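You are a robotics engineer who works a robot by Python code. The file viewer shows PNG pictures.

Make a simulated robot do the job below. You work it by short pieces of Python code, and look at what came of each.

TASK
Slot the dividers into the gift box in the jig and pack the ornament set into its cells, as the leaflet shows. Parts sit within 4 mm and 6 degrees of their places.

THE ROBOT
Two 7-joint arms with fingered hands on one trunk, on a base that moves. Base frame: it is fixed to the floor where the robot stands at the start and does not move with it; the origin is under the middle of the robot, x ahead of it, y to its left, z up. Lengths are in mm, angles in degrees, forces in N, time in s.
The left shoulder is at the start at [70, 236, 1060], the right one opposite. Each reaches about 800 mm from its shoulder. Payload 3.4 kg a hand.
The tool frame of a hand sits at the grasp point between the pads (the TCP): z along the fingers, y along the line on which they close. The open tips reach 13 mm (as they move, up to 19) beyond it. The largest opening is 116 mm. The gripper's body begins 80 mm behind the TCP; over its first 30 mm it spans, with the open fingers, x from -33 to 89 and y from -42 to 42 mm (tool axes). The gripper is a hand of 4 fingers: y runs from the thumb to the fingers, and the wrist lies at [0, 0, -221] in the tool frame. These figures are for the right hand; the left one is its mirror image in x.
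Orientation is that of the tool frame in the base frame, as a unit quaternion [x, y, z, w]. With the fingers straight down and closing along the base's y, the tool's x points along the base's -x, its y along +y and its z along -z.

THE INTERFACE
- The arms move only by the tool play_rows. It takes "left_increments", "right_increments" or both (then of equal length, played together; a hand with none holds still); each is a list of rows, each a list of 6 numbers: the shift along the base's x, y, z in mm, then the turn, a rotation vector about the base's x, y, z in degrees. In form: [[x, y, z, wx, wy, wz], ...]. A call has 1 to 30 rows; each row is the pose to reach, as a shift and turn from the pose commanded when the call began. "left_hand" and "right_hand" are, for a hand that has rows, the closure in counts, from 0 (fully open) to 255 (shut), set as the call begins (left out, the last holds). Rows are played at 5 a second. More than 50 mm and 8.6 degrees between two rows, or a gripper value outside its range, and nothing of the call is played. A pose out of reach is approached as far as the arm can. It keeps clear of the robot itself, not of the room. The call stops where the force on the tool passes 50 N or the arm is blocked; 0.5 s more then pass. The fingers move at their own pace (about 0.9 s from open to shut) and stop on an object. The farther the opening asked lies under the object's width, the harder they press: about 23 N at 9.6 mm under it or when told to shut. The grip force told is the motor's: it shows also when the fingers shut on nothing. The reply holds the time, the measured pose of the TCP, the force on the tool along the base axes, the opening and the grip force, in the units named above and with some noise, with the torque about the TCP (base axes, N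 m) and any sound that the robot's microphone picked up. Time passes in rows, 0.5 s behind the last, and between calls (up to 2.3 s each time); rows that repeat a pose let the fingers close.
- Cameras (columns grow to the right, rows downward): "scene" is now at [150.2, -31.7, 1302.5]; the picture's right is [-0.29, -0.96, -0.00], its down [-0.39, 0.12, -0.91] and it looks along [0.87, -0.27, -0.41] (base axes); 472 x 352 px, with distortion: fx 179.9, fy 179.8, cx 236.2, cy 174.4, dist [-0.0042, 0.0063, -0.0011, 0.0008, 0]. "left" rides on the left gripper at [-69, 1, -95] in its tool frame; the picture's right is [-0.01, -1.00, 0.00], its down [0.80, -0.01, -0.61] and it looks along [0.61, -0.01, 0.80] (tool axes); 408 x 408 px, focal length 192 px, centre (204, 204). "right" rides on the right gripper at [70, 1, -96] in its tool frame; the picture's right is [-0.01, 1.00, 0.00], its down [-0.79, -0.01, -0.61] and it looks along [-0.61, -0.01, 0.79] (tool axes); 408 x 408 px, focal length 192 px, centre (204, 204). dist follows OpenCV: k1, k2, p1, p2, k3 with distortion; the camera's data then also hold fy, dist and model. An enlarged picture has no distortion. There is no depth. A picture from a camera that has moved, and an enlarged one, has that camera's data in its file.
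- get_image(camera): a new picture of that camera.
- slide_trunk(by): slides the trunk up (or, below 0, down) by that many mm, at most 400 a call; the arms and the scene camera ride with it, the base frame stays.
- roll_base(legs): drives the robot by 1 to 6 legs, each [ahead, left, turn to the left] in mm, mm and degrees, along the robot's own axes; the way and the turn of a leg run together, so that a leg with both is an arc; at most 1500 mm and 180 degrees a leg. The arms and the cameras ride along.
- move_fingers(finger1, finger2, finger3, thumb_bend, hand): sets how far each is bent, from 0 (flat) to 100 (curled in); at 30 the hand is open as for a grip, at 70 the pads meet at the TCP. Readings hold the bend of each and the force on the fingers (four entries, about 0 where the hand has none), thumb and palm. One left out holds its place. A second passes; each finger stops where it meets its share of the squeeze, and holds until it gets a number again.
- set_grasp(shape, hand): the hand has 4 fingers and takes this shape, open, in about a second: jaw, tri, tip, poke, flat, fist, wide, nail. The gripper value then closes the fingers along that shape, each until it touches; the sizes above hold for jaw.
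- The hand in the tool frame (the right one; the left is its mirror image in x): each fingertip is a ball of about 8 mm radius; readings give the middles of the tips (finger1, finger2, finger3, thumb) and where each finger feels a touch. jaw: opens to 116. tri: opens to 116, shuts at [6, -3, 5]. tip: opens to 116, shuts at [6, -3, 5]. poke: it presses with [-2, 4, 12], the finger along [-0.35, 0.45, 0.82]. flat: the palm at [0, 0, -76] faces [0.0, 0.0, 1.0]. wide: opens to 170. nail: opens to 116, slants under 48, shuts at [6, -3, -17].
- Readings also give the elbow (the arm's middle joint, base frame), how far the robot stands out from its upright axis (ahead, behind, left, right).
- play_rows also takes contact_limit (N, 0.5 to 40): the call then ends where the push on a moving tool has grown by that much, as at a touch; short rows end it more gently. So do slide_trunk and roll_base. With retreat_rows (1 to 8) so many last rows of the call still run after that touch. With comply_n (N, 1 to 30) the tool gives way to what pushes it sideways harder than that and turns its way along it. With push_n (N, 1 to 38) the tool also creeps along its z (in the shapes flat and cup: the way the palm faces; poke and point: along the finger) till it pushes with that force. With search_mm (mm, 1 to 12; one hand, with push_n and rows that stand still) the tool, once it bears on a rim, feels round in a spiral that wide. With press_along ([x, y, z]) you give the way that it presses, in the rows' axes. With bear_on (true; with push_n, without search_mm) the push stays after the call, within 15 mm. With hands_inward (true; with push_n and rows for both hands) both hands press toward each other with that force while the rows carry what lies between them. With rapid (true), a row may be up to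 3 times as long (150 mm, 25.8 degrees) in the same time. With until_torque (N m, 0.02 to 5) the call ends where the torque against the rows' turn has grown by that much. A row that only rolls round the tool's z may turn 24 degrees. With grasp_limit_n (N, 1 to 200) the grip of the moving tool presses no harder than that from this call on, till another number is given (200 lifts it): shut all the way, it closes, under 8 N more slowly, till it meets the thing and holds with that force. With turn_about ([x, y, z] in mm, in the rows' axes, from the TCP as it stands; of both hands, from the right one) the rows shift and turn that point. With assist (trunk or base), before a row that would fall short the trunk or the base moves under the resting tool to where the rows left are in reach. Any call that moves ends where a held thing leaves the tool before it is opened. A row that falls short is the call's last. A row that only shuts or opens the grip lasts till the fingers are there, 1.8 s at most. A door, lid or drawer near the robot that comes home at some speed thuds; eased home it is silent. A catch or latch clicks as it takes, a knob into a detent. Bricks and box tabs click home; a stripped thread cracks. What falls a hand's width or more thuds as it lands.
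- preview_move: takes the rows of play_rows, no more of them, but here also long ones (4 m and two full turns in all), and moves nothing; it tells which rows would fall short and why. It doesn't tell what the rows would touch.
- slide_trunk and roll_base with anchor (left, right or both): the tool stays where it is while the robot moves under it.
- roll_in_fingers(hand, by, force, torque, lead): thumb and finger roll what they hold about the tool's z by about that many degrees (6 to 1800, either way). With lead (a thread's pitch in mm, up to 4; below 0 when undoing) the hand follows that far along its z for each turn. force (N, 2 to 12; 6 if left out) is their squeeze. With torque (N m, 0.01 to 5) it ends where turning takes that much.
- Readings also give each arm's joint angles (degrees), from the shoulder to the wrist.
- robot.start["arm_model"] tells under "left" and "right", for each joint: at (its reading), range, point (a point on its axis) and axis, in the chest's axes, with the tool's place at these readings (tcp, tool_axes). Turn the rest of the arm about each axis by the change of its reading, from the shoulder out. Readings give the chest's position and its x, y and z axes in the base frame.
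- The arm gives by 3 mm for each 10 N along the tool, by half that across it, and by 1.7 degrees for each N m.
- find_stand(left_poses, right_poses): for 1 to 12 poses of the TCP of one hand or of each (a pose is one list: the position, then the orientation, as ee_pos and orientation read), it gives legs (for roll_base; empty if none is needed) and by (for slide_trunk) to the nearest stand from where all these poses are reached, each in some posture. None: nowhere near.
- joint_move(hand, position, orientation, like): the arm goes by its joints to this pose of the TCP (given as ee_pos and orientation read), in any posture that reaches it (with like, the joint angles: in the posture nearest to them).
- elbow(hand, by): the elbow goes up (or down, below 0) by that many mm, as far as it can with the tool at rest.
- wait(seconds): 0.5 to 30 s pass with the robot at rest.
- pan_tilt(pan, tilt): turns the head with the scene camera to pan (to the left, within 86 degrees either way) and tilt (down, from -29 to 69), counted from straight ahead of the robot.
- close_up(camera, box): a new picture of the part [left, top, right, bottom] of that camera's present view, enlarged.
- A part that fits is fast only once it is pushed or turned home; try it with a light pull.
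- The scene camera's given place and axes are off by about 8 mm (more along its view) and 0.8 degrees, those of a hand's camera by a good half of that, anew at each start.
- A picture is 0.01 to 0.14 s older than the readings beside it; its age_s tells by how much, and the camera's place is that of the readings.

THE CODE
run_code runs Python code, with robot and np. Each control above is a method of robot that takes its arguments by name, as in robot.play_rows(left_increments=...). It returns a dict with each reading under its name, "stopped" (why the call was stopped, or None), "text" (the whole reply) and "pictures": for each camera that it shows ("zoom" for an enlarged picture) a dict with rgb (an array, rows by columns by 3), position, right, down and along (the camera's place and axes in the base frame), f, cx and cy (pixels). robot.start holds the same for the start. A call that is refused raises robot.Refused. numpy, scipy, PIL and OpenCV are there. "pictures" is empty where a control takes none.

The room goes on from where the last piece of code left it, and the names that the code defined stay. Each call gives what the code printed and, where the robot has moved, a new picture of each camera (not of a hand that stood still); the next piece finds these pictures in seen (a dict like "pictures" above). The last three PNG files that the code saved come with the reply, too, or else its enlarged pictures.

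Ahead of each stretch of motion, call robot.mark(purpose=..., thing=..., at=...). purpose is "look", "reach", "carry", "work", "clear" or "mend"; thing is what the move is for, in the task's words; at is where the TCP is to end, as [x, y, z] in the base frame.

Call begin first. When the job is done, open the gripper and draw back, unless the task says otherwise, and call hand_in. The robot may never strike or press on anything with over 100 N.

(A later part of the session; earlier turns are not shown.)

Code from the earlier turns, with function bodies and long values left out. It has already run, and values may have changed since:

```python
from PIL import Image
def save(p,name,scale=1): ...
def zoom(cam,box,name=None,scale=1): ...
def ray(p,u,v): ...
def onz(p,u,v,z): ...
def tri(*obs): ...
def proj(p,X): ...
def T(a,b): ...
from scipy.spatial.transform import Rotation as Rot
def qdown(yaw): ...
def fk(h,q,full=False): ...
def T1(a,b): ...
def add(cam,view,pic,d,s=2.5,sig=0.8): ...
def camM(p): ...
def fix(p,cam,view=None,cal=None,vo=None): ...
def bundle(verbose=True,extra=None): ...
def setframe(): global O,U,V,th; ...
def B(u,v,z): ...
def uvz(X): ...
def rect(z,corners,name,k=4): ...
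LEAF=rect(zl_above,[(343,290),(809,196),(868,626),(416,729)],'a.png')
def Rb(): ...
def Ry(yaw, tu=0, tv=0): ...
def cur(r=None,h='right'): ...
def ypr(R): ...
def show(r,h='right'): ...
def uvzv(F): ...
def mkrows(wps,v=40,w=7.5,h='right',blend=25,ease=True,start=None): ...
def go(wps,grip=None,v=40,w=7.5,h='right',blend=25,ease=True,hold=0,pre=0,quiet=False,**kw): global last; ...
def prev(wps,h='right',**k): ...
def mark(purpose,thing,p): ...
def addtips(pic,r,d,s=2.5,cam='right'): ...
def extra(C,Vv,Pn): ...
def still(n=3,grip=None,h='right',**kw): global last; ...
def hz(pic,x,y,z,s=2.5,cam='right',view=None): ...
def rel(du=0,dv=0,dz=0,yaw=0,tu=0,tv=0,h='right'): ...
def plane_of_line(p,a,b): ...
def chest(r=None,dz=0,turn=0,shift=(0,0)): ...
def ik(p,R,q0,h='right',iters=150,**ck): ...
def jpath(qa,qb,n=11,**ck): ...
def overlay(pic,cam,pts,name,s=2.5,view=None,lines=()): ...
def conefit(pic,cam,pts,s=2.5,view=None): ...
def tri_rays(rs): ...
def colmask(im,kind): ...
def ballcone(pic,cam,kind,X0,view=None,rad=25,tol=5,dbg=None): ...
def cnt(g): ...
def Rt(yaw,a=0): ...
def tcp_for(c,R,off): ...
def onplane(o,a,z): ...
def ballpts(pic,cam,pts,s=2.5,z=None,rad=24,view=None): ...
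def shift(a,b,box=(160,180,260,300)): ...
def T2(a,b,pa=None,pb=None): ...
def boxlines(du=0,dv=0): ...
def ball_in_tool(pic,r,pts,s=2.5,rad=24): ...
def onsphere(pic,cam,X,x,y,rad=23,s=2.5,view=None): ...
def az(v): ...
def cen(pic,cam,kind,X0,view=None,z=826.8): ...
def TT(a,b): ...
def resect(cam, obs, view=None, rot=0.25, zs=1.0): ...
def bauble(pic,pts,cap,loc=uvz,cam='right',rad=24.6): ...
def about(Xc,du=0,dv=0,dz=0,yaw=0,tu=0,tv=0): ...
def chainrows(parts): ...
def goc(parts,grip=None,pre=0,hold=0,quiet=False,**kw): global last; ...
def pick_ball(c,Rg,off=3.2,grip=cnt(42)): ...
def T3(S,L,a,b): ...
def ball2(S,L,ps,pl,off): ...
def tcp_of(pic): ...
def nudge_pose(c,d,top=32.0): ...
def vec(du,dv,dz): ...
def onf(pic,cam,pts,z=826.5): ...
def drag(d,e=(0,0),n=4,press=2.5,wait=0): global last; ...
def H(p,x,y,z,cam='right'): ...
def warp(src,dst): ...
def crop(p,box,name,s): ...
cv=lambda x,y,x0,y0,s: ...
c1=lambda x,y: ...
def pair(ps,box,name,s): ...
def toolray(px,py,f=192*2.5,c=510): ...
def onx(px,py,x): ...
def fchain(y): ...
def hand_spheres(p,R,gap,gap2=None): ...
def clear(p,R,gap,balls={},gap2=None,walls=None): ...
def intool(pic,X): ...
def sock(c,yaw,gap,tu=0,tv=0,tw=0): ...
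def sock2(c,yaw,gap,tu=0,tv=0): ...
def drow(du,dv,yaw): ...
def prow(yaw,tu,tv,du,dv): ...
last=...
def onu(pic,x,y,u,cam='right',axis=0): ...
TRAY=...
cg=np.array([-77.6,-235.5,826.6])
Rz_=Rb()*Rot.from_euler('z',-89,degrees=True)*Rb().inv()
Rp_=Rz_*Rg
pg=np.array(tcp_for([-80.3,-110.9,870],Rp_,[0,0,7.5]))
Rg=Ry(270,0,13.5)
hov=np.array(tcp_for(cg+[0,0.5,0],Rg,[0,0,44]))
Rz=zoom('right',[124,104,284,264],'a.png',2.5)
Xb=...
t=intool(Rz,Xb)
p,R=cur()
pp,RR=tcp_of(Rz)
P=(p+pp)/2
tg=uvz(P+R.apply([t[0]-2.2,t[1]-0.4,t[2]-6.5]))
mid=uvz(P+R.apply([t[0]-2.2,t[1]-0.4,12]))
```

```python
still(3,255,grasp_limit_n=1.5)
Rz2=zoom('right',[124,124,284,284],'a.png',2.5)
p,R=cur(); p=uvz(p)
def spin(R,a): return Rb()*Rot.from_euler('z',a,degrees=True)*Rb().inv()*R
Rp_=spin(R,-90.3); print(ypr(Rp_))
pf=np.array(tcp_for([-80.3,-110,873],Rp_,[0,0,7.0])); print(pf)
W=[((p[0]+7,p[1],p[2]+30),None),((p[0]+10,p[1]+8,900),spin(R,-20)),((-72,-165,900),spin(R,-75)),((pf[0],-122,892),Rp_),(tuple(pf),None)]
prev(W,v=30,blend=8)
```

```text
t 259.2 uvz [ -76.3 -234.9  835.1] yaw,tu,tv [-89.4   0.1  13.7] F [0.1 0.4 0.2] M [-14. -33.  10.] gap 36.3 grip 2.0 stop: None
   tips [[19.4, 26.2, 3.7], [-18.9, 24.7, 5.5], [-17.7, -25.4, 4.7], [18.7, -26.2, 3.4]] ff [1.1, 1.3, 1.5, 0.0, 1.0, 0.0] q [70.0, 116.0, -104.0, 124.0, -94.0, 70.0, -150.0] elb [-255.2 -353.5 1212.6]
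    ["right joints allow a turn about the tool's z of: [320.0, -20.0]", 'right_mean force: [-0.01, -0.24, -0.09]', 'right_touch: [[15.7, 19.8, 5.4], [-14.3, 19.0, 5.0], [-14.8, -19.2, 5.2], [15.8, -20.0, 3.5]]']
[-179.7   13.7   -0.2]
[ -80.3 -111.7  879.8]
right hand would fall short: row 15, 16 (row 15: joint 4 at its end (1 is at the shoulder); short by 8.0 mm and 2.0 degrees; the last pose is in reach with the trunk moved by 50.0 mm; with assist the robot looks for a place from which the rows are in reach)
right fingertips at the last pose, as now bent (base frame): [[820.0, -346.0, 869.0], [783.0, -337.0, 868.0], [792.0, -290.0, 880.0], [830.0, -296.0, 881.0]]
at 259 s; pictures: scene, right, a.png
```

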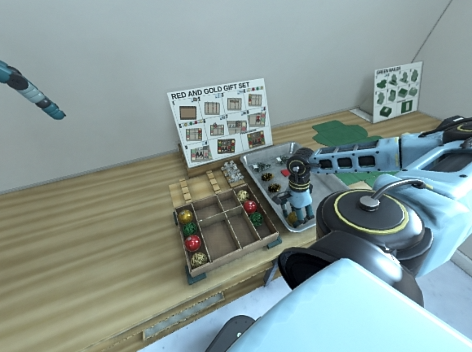

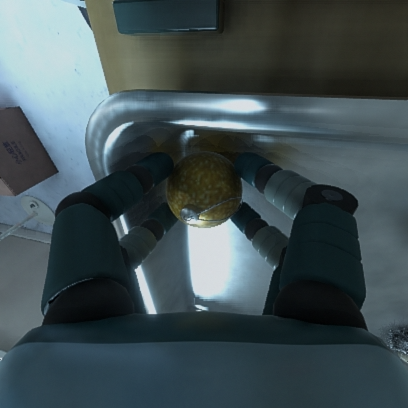

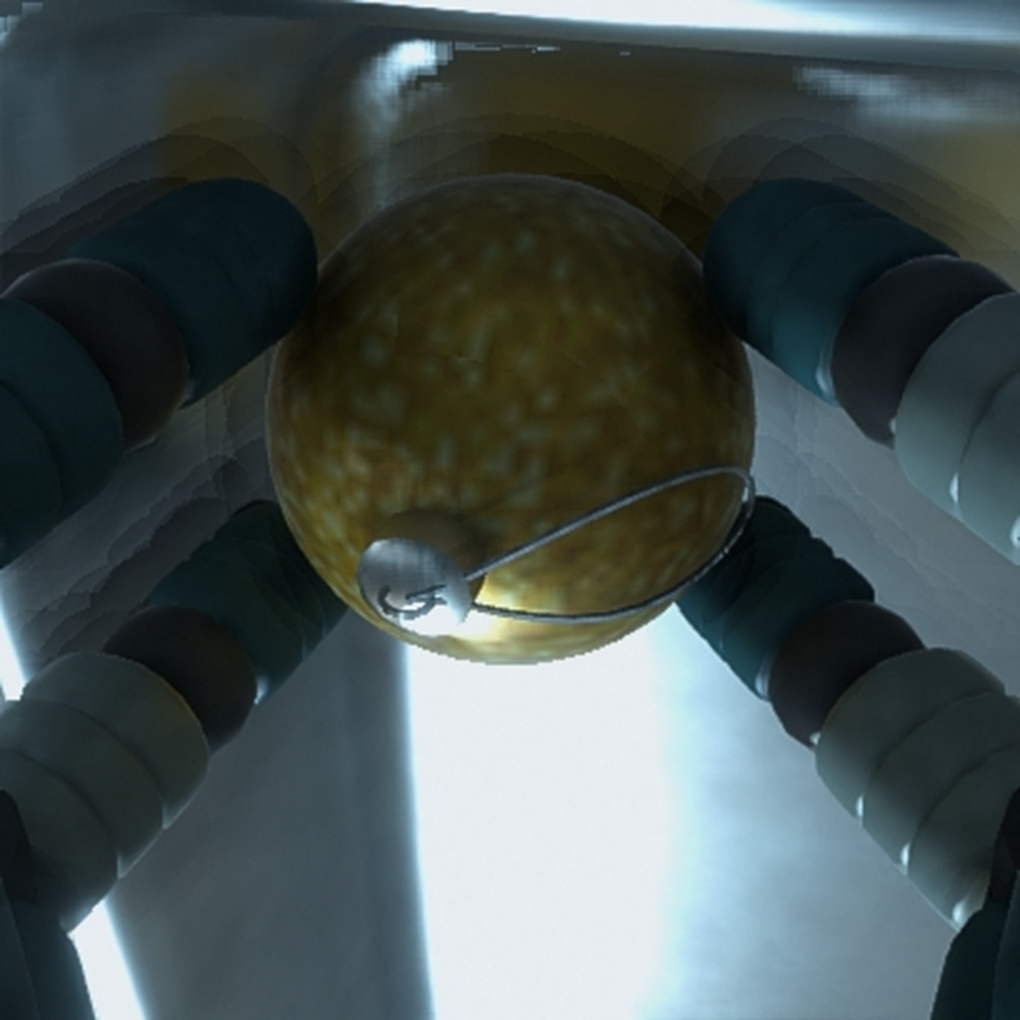

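```python
mark('carry','gold bauble for the right column',pf)
last=robot.slide_trunk(by=62); show(last)
p,R=cur(); p=uvz(p)
W=[((-73,-160,897),spin(R,-68)),((pf[0],-118,894),Rp_),(tuple(pf+[0,0,3]),None)]
pv=robot.preview_move(right_increments=mkrows(W,v=30,blend=8))['text']; print(pv)
if 'every row' in pv:
    go(W,v=30,blend=8)
    Rz=zoom('right',[124,124,284,284],'a.png',2.5); Rh=robot.get_image(camera='right')['pictures']['right']; save(Rh,'b.png',2.5)
    c=proj(robot.get_image(camera='scene')['pictures']['scene'],B(-60,-110,860)); SB5=[int(c[0]-34),int(c[1]-25),int(c[0]+34),int(c[1]+26)]; Se=zoom('scene',SB5,'c.png',2.5)
```

```text
t 260.7 uvz [ -76.4 -233.6  896.5] yaw,tu,tv [-89.5  -0.1  13.7] F [-0.1  0.1 -0.3] M [ -8. -12.  30.] gap 36.6 grip 1.2 stop: None
   tips [[19.4, 26.2, 3.7], [-18.9, 24.7, 5.5], [-17.7, -25.4, 4.7], [18.7, -26.2, 3.4]] ff [1.1, 1.3, 1.5, 0.0, 1.0, 0.0] q [71.0, 116.0, -105.0, 124.0, -94.0, 70.0, -150.0] elb [-253.6 -355.4 1276.3]
    ['right_touch: [[13.9, 20.2, 5.5], [-14.8, 18.9, 5.7], [-14.9, -20.0, 4.3], [14.8, -20.1, 4.4]]']
every row is in reach
right fingertips at the last pose, as now bent (base frame): [[820.0, -347.0, 872.0], [783.0, -339.0, 871.0], [792.0, -291.0, 883.0], [830.0, -297.0, 885.0]]
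t 263.9 uvz [ -81.6 -112.8  884.3] yaw,tu,tv [179.8  13.8  -0.3] F [-0.5  0.1  0.7] M [-39.  -8.   0.] gap 36.6 grip 1.4 stop: None
   tips [[19.0, 25.1, 4.0], [-18.9, 24.7, 5.5], [-17.7, -25.4, 4.7], [18.7, -26.2, 3.4]] ff [1.2, 1.5, 1.5, 0.1, 1.1, 0.0] q [73.0, 115.0, -115.0, 139.0, -108.0, 48.0, -42.0] elb [-254.5 -354.1 1266.9]
    ["right joints allow a turn about the tool's z of: [220.0, -130.0]", 'right_touch: [[14.3, 20.4, 6.0], [-14.2, 18.3, 5.4], [-13.9, -20.4, 5.6], [15.3, -20.3, 4.0]]']
at 264 s; pictures: scene, right, left, a.png, b.png, c.png
```

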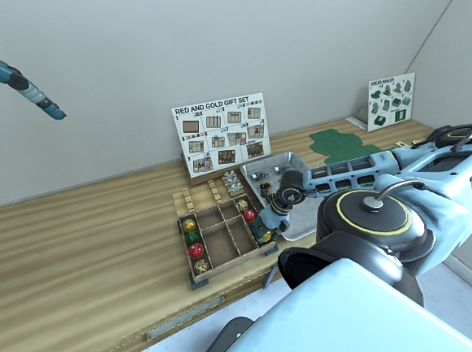

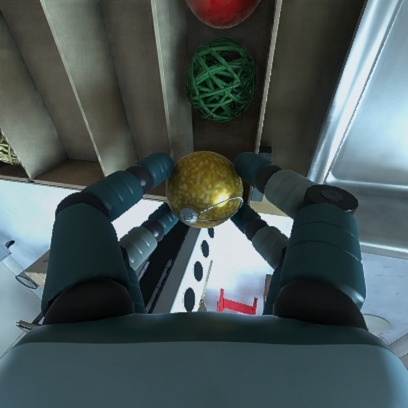

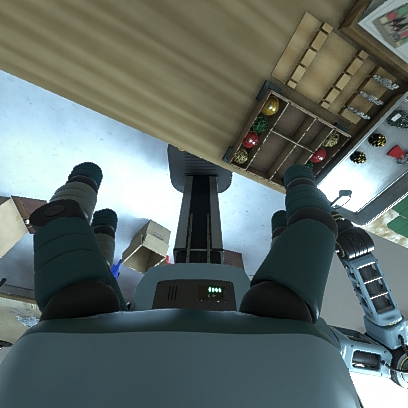

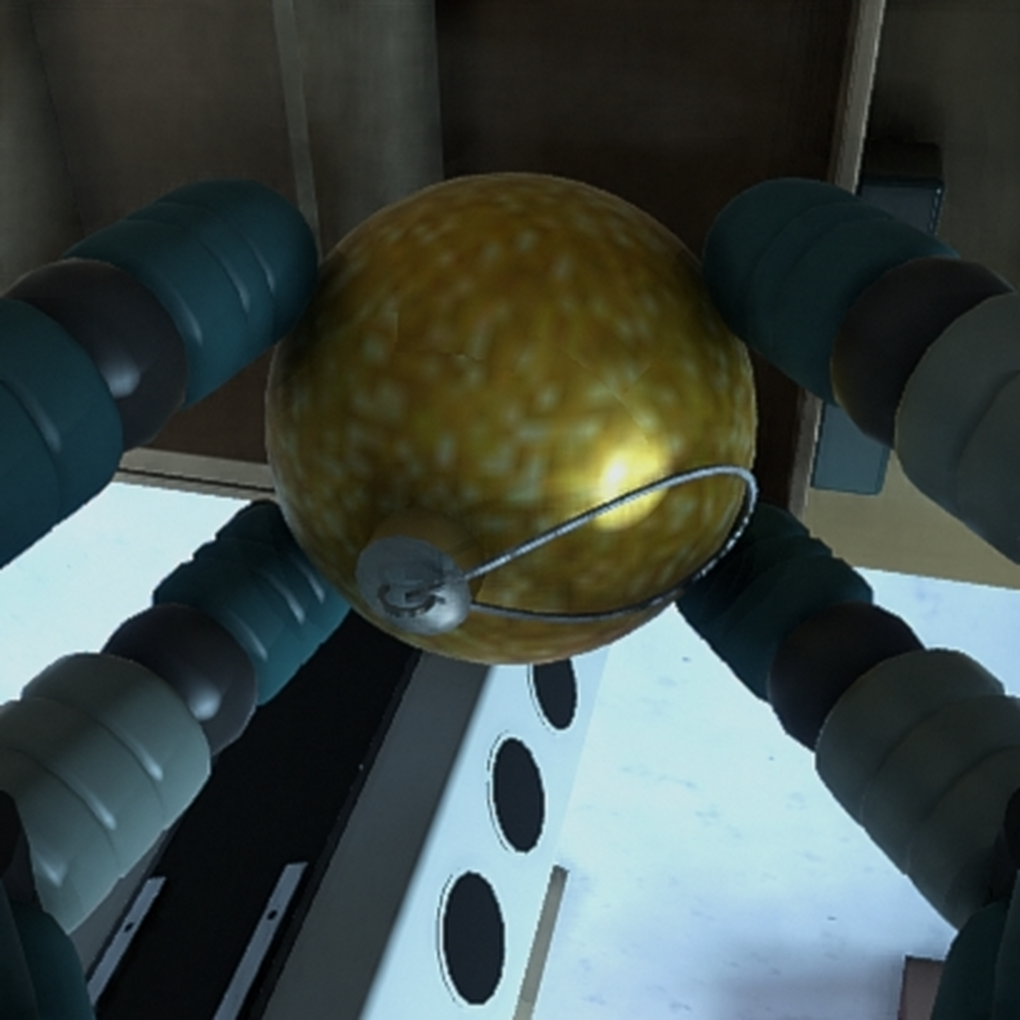

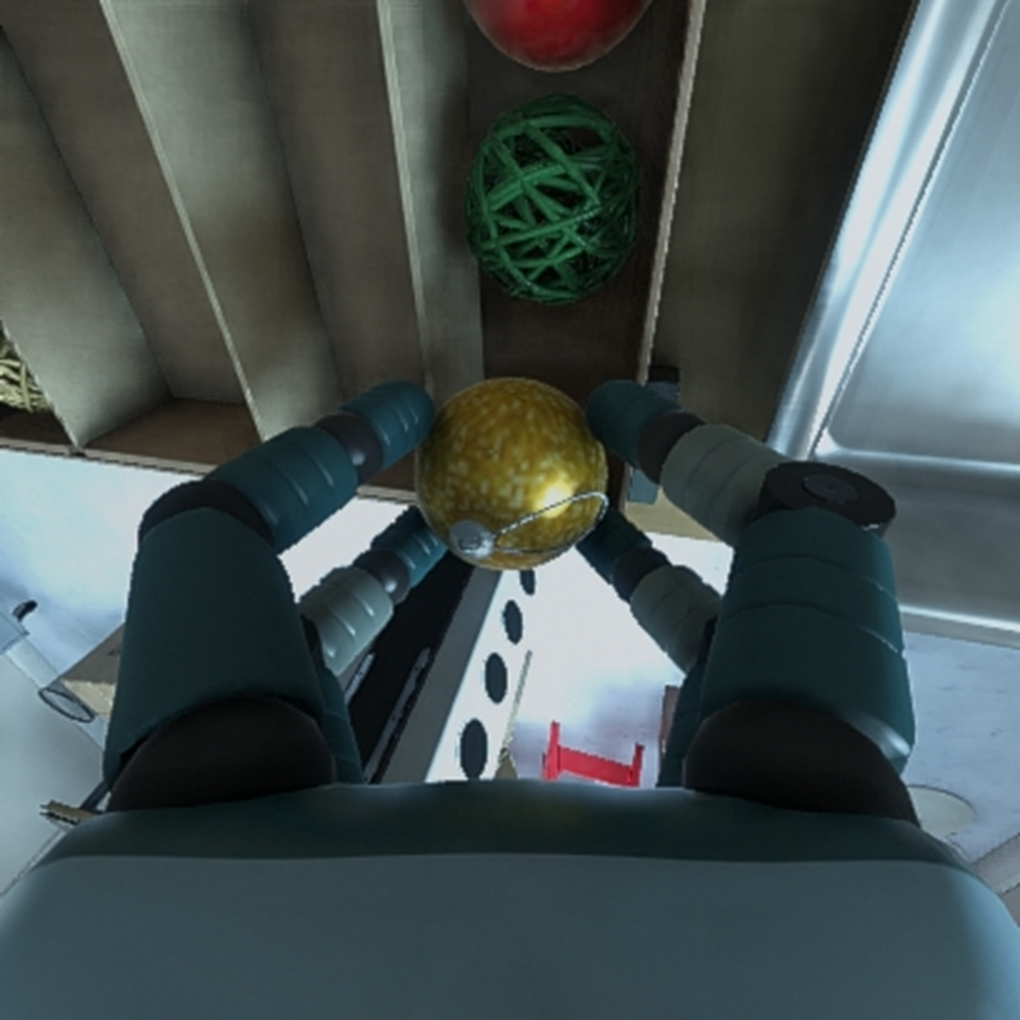

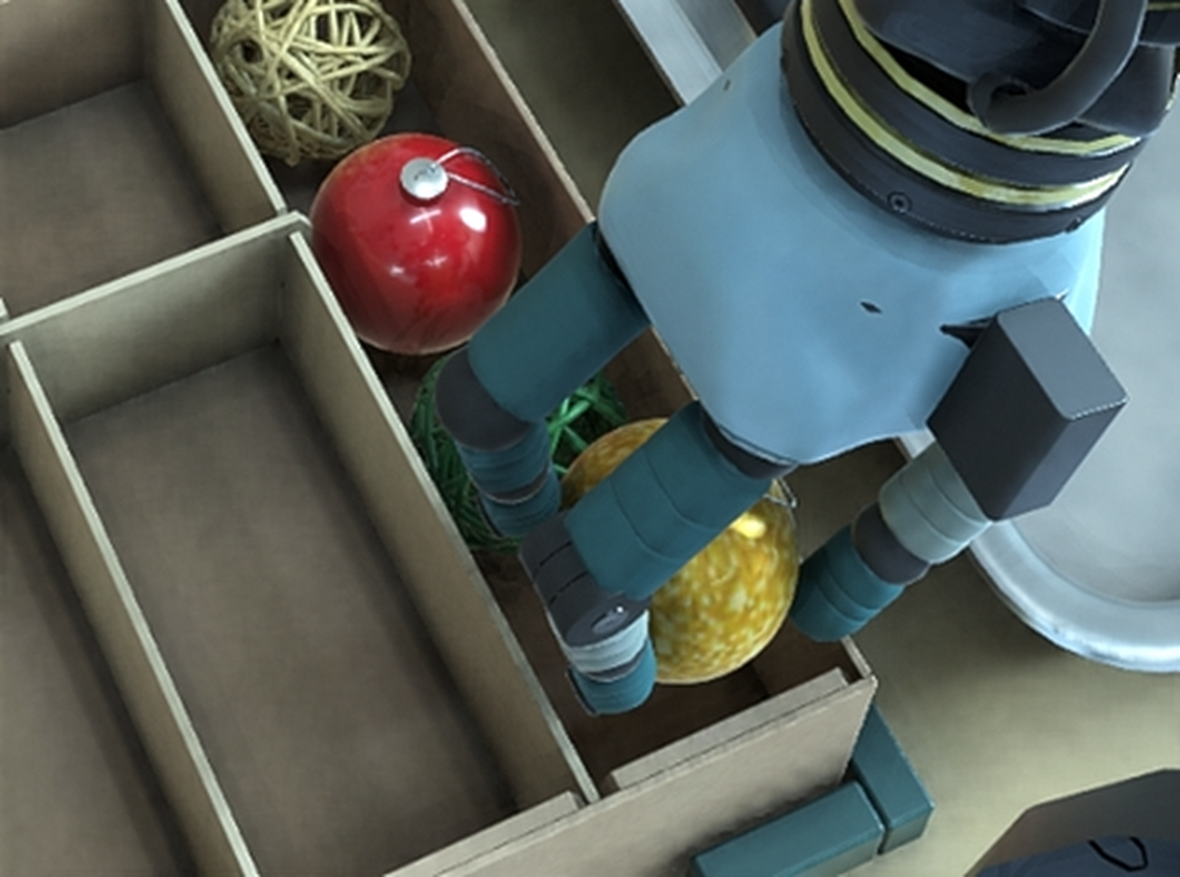

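```python
locR=resect('right',[(Rh,385,10,(None,-80.6,853.8)),(Rz,303,200,(None,-80.6,853.8)),(Rh,112,10,(None,-13.7,853.8)),(Rh,250,405,(None,-13.7,853.8)),(Rh,697,10,(None,-140.4,855.2)),(Rz,851,150,(None,-140.4,855.2)),(Rz,801,480,(None,-140.4,855.2)),(Rz,200,457,(-107.2,None,854.2)),(Rz,200,490,(-113.2,None,855.2)),(Rh,10,449,(-113.2,None,855.2))])
Xb,d=bauble(Rz,[(265,418),(290,315),(345,243),(420,190),(510,172),(610,193),(690,255),(742,335),(757,420),(735,520),(672,605),(600,647),(510,665),(410,640),(335,592),(285,515)],(412,586),locR)
print('tcp',locR(tcp_of(Rz)[0]),intool(Rz,Xb),'loop',az(onsphere(Rz,'right',Xb,600,513,rad=26.5)+onsphere(Rz,'right',Xb,600,617,rad=26.5))[0])
locS=resect('scene',[(Se,285,224,(29.3,-80.6,853.8)),(Se,876,682,(-113.2,-141.5,855.2)),(Se,592,795,(None,-80.6,853.8)),(Se,15,347,(None,-13.7,853.8)),(Se,250,868,(None,-13.7,853.8)),(Se,462,10,(None,-140.4,855.2))])
o,a,ang=conefit(Se,'scene',[(563,480),(600,438),(650,419),(799,555),(790,605),(760,652),(715,679),(670,683),(795,510)]); zb=locR(Xb)[2]
for z in (zb-1,zb+1): X=onplane(o,a,z); print(locS(X),np.linalg.norm(X-o)*np.sin(ang))
bauble(Se,[(310,215),(330,172),(370,141),(415,133),(465,147),(505,185),(521,240),(510,292),(440,351),(400,353),(360,338)],(424,178),locS,'scene')
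```

```text
box offset [1.17, 2.19, -1.49, -0.05, 0.09, 0.24] rms 1.26
ball [ -80.3 -110.7  877.3] | on floor [-112.4  -98.1  828.8] | cap leans toward +u 2.7, +v 3.0 deg
tcp [ -82.5 -112.9  884.7] [ 2.2 -0.3  7.7] loop -84.6
box offset [-1.5, 1.13, 0.04, -0.04, 0.01, 0.58] rms 1.2
[ -80.4 -111.8  876.2] 24.730246652942277
[ -81.1 -111.1  878.2] 24.644069903057485
ball [  25.5 -110.8  830.1] | on floor [  26.9 -111.7  827.5] | cap leans toward +u -2.4, +v -0.7 deg
at 264 s; pictures: none, as the robot has not moved
```

```python
p,R=cur(); Xc=p+R.apply([0,0,7.5])
w=about(Xc,du=0.2,dv=0.2,dz=-3.5,yaw=-1.5,tu=2.8,tv=-2.4); print(clear(np.array(w[0])-[1.2,0,-1.5]+[0,0,0],w[1],50))
go([w],hold=2,v=6,w=3,grasp_limit_n=1.0)
mark('clear','gold bauble for the right column',w[0])
still(2,cnt(50))
Rz=zoom('right',[124,84,284,244],'a.png',2.5); Se=zoom('scene',SB5,'c.png',2.5)
```

```text
{'rightwall': 4.3}
t 265.1 uvz [ -79.9 -112.3  878.3] yaw,tu,tv [179.   16.6  -2.9] F [-0.  -0.4  0.1] M [ 37.  17. -20.] gap 34.0 grip 0.7 stop: None
   tips [[19.5, 25.9, 5.4], [-18.9, 24.7, 5.5], [-17.7, -25.4, 4.7], [17.6, -26.3, 4.7]] ff [0.8, 1.3, 1.2, 0.0, 1.5, 0.0] q [72.0, 117.0, -117.0, 138.0, -108.0, 42.0, -44.0] elb [-264.8 -355.5 1271.1]
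    ["right joints allow a turn about the tool's z of: [230.0, -130.0]", 'right_mean force: [0.04, 0.43, -0.17]', 'right_touch: [[14.9, 19.7, 4.6], [-15.6, 20.5, 5.6], [-15.1, -19.9, 5.1], [13.4, -20.3, 4.8]]']
t 266.7 uvz [ -79.9 -111.8  878.6] yaw,tu,tv [178.9  16.6  -3. ] F [0.4 1.5 0.7] M [26. 25. 10.] gap 49.6 grip 0.1 stop: None
   tips [[18.9, 33.0, 5.8], [-18.9, 31.6, 3.5], [-19.0, -32.7, 4.3], [17.9, -33.4, 4.0]] ff [0.0, 1.7, 0.1, 0.0, 0.0, 0.0] q [72.0, 117.0, -117.0, 138.0, -108.0, 42.0, -44.0] elb [-264.8 -355.5 1271.1]
    ["right joints allow a turn about the tool's z of: [230.0, -130.0]", 'right_mean force: [0.03, 0.6, 0.24]', 'right_touch: [-, [-22.9, 33.7, 13.5], -, -]']
at 267 s; pictures: scene, right, a.png, c.png
```

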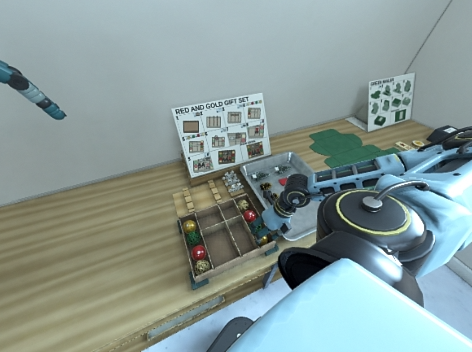

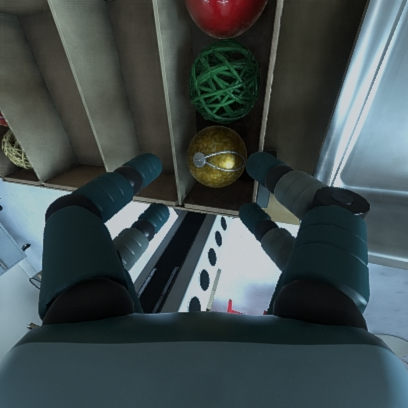

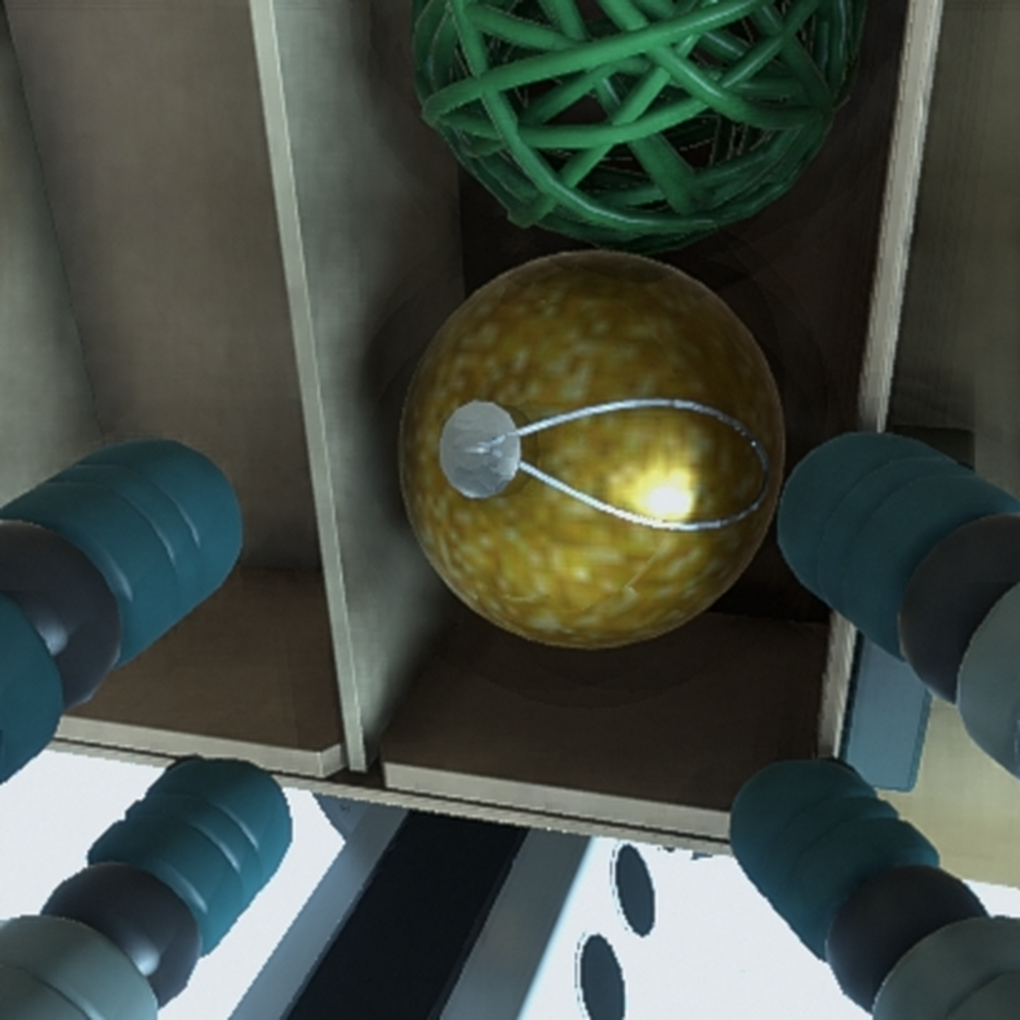

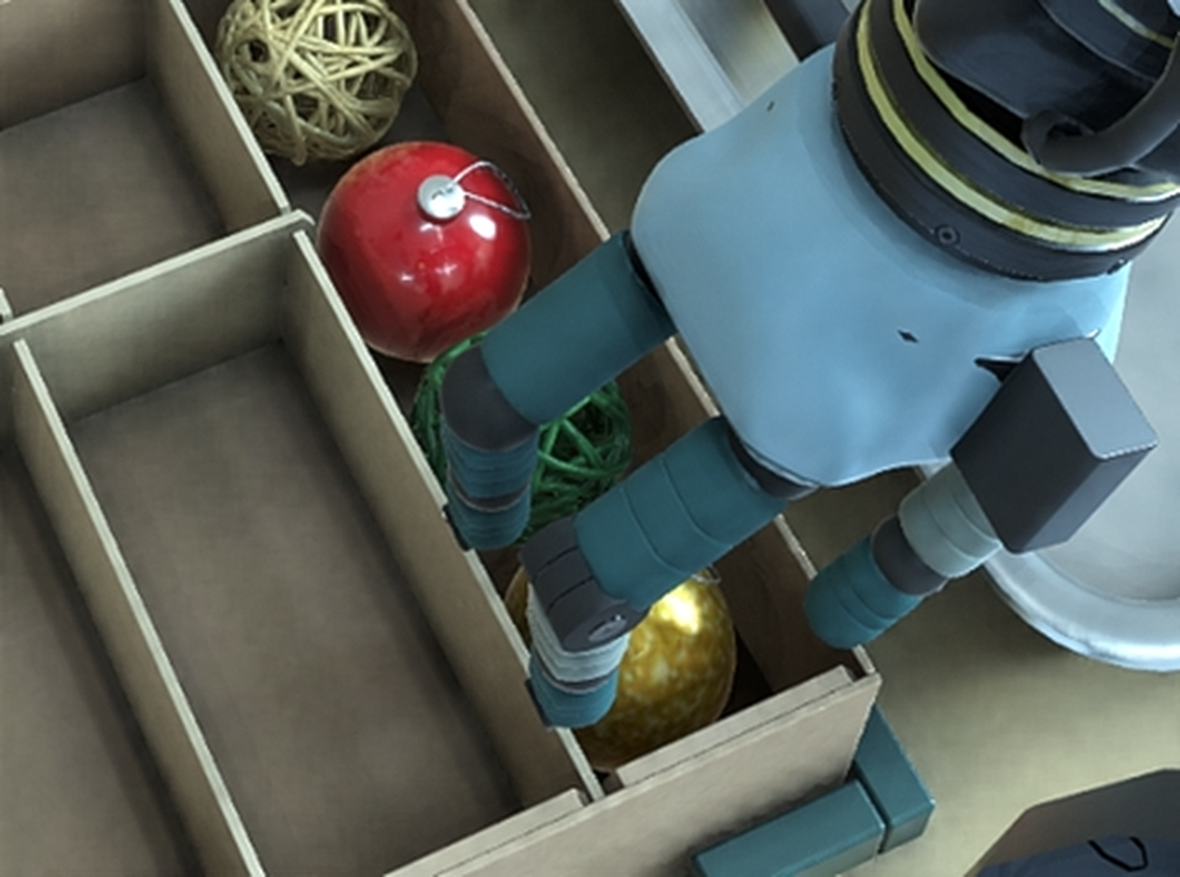

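```python
p,R=cur(); p=uvz(p)
go([((p[0],p[1]+1,p[2]+14),None)],v=10)
print(type(LEAF),getattr(LEAF,'shape',None) or getattr(LEAF,'size',None))
Li=LEAF if isinstance(LEAF,Image.Image) else Image.fromarray(np.asarray(LEAF).astype(np.uint8)); Li.save('a.png')
sc=robot.get_image(camera='scene')['pictures']['scene']; c=proj(sc,B(205,-117,840)); print(c)
S_fl=zoom('scene',[int(c[0]-18),int(c[1]-14),int(c[0]+18),int(c[1]+13)],'b.png',2.5)
lf=robot.get_image(camera='left')['pictures']['left']; c=proj(lf,B(205,-117,840)); print(c)
L_fl=zoom('left',[int(c[0]-30),int(c[1]-30),min(408,int(c[0]+30)),int(c[1]+30)],'c.png',2.5)
```

```text
t 268.4 uvz [ -82.  -112.2  893.1] yaw,tu,tv [179.   16.6  -2.9] F [-0.8  0.8 -0.4] M [ 14. -18. -40.] gap 50.0 grip 0.0 stop: None
   tips [[18.9, 33.0, 5.8], [-18.7, 34.5, 4.9], [-19.0, -32.7, 4.3], [17.9, -33.4, 4.0]] ff [0.1, 0.0, 0.0, 0.1, 0.0, 0.0] q [72.0, 120.0, -114.0, 140.0, -106.0, 44.0, -45.0] elb [-274.  -353.5 1273.9]
    ["right joints allow a turn about the tool's z of: [230.0, -130.0]"]
<class 'numpy.ndarray'> (986, 1212, 3)
[232.5 180.2]
[375.3  95. ]
at 268 s; pictures: scene, right, a.png, b.png, c.png
```

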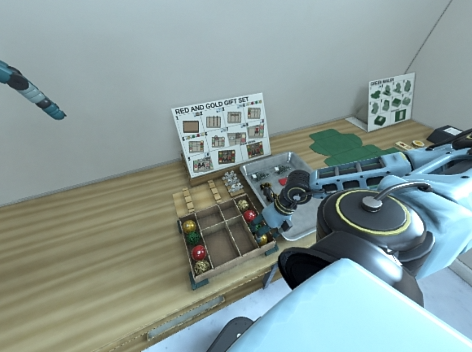

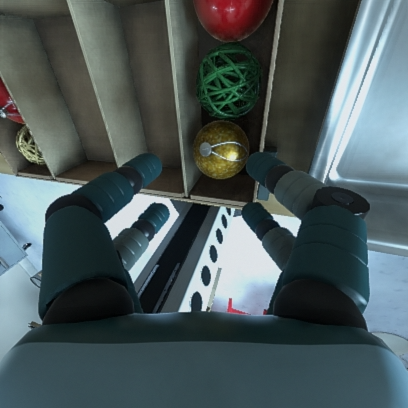

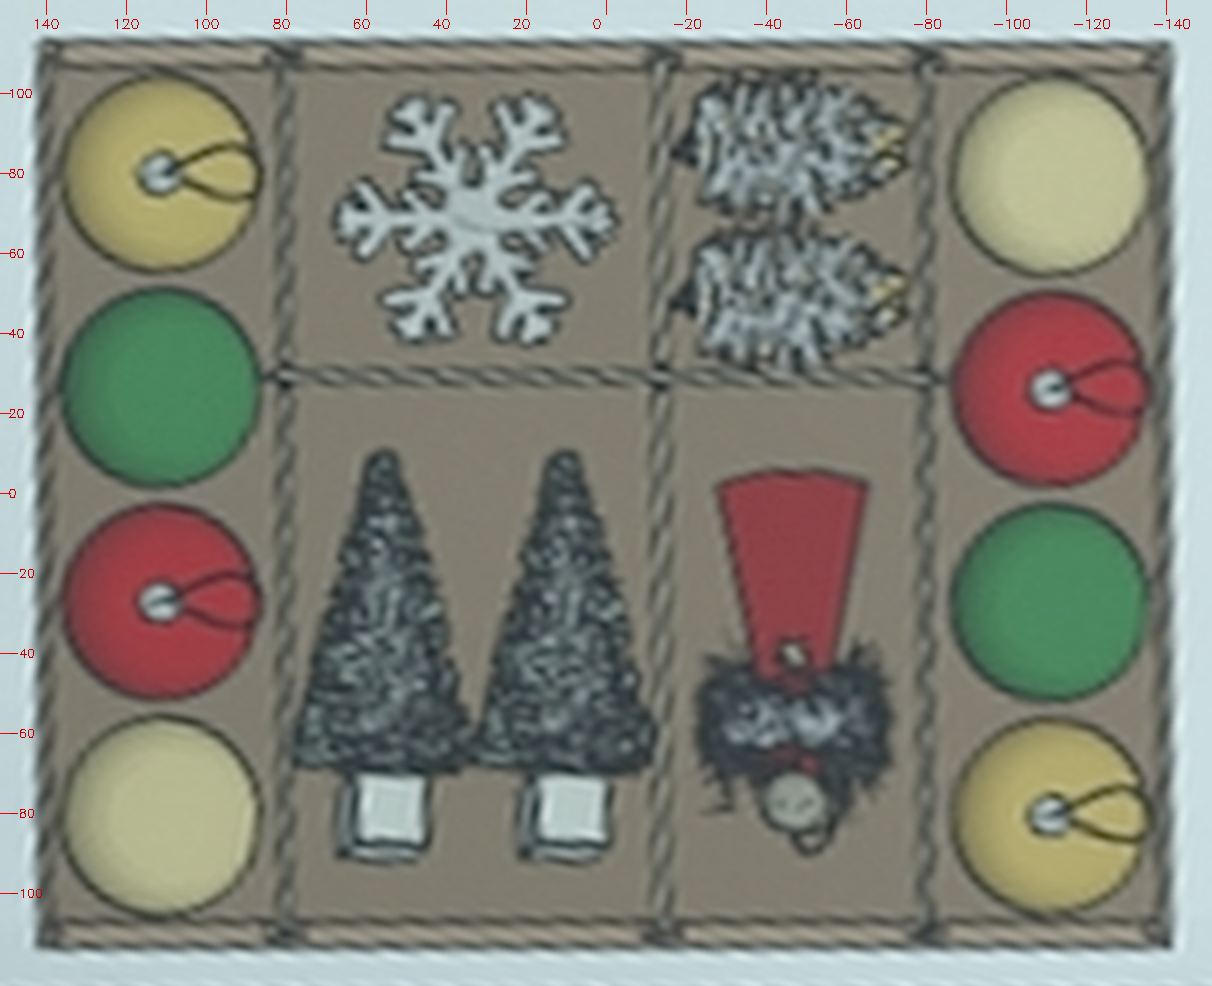

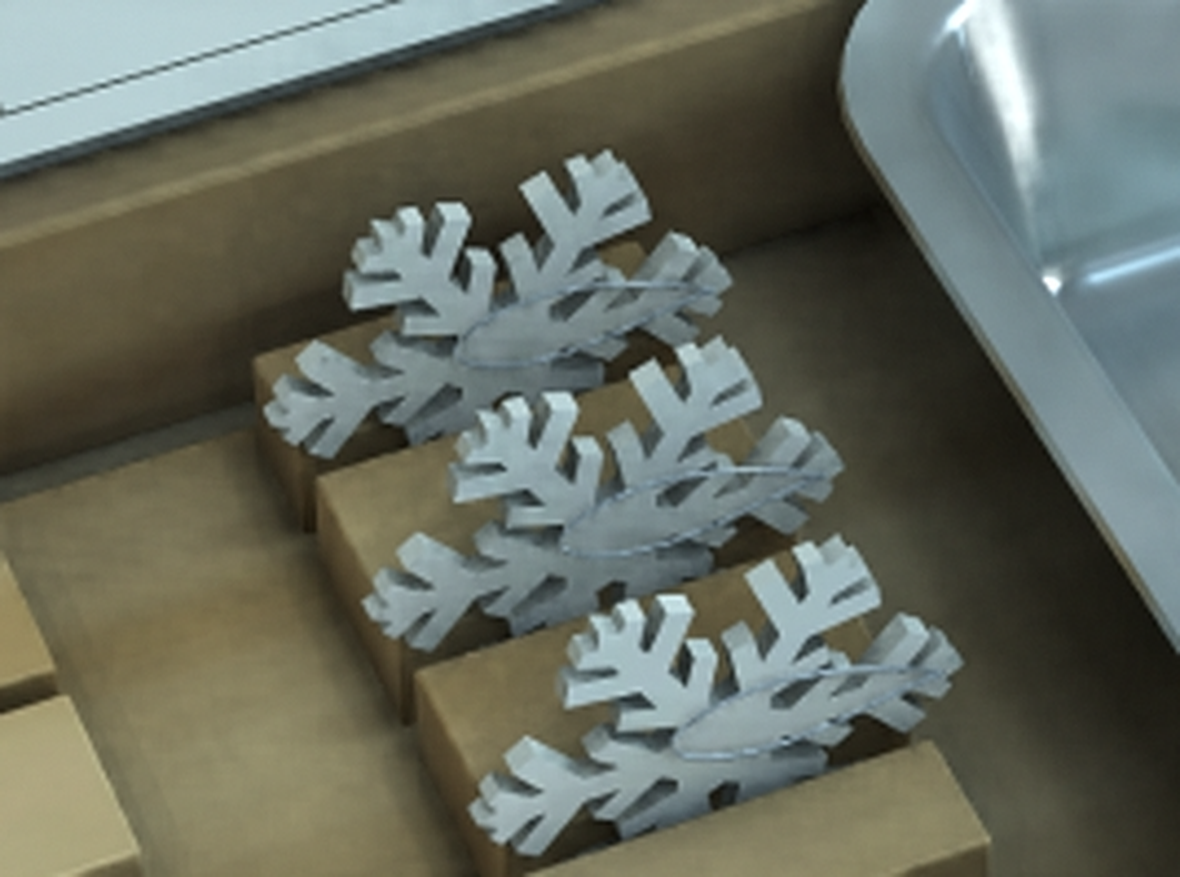

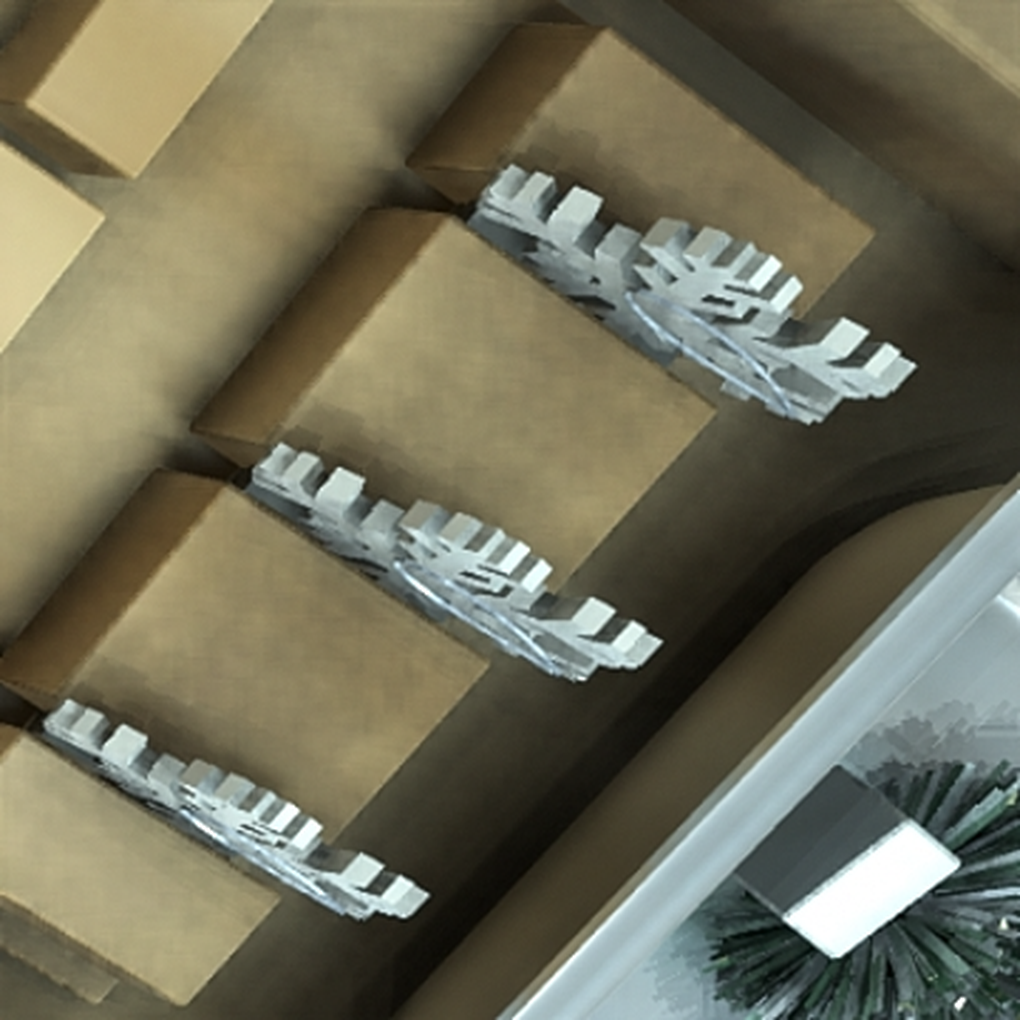

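```python
for nm,prs in {'left arm branch':[((535,748),(126,743)),((425,545),(342,485)),((325,352),(578,208))],'UR inner':[((763,570),(365,868)),((645,370),(594,613)),((537,183),(845,335))],'UL inner':[((674,603),(308,833)),((558,400),(535,574)),((451,211),(786,294))],'rack corners':[((934,742),(188,1003)),((416,672),(223,482)),((317,478),(448,214)),((252,358),(608,27))]}.items():
    for a,b in prs:
        X,e=T3(S_fl,L_fl,a,b); print(nm,np.round(uvz(X),1),e)
L_b=zoom('left',[235,85,345,195],'a.png',2.5)
S_b=zoom('scene',[170,185,250,245],'b.png',2.5)
```

```text
left arm branch [173.6 -92.  839.8] [0.0, 0.0]
left arm branch [214.1 -91.9 839.4] [0.1, 0.1]
left arm branch [254.3 -92.1 839.6] [0.1, 0.1]
UR inner [ 173.6 -125.8  861.8] [0.5, 0.5]
UR inner [ 213.8 -125.5  861.9] [0.5, 0.5]
UR inner [ 254.1 -125.7  861.6] [0.6, 0.6]
UL inner [ 173.2 -112.8  861.7] [0.8, 0.8]
UL inner [ 213.5 -112.4  861.8] [0.7, 0.7]
UL inner [ 253.5 -112.4  862. ] [0.8, 0.8]
rack corners [ 150.9 -139.5  839.3] [3.1, 3.1]
rack corners [210.2 -88.4 818.4] [0.5, 0.5]
rack corners [250.5 -88.6 818.7] [0.7, 0.7]
rack corners [276.4 -88.3 819.7] [1.1, 1.1]
at 268 s; pictures: a.png, b.png
```

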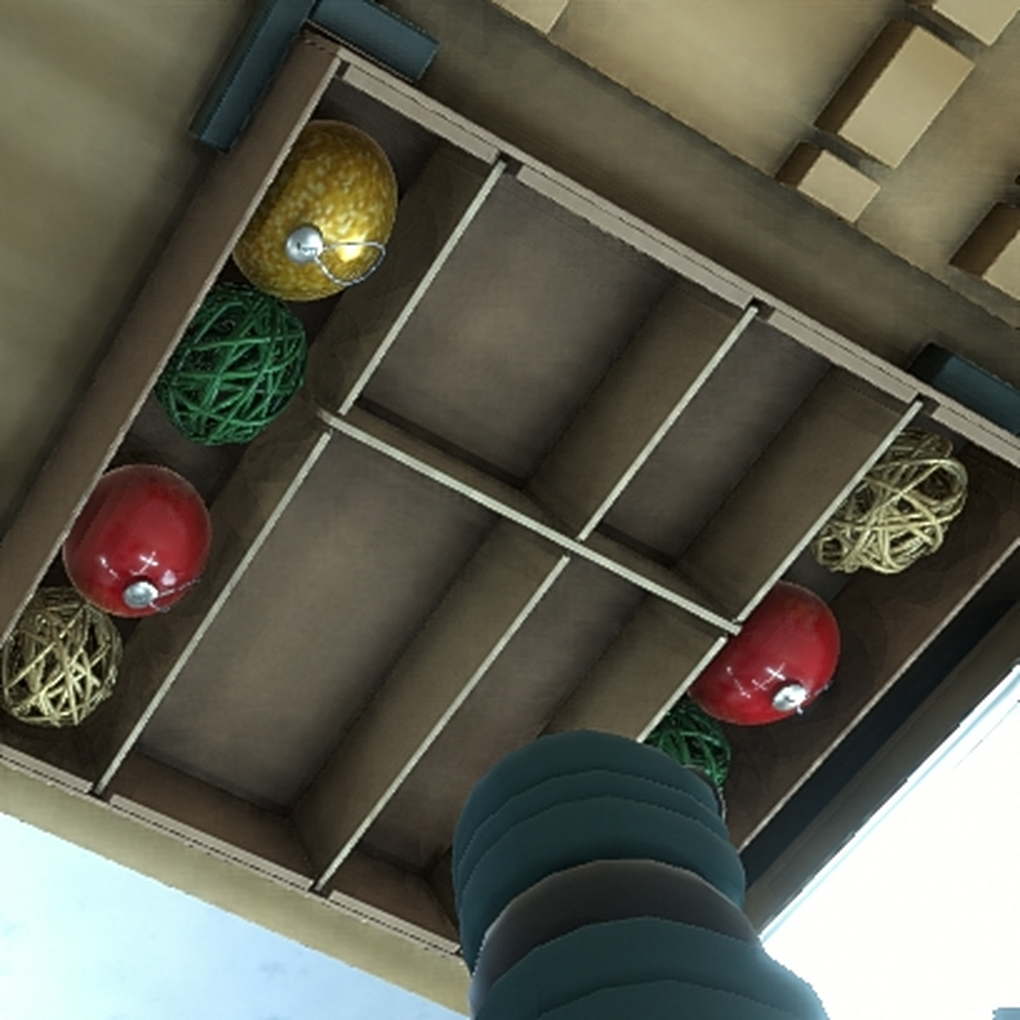

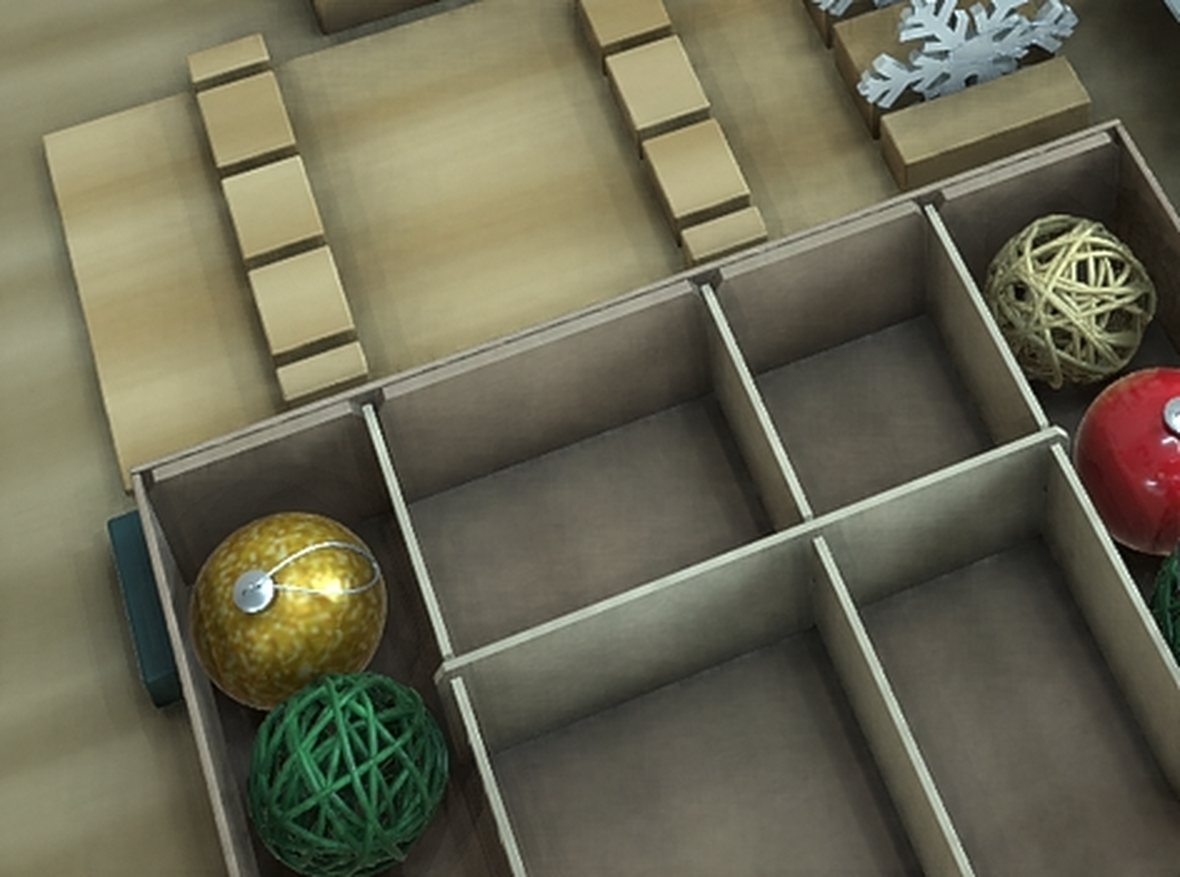

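```python
p,R=cur(); p=uvz(p)
mark('reach','first snowflake',(173.5,-119,858))
go([((-50,-112,900),Ry(165,12,-2)),((150,-118,903),Ry(95)),((173.5,-118.5,893),Ry(90)),((173.5,-118.5,882),None)],grip=cnt(18),v=30,w=8,blend=10)
Rz=zoom('right',[124,104,284,264],'a.png',2.5); Rh=robot.get_image(camera='right')['pictures']['right']; save(Rh,'b.png',2.5)
S_f2=zoom('scene',[205,158,259,198],'c.png',2.5)
```

```text
t 271.7 uvz [ 173.8 -117.4  881.8] yaw,tu,tv [90.1 -0.   0.2] F [-0.  -0.3  0.5] M [ 4. 31. 20.] gap 19.1 grip 0.3 stop: None
   tips [[19.2, 17.0, 5.6], [-19.0, 17.6, 5.4], [-19.0, -16.7, 4.2], [17.6, -17.2, 4.2]] ff [0.0, 0.0, 0.0, 0.0, 0.0, 0.0] q [82.0, 70.0, -106.0, 82.0, -90.0, 66.0, 36.0] elb [ -68.1 -257.1 1228.4]
    ["right joints allow a turn about the tool's z of: [130.0, -200.0]"]
at 272 s; pictures: scene, right, a.png, b.png, c.png
```

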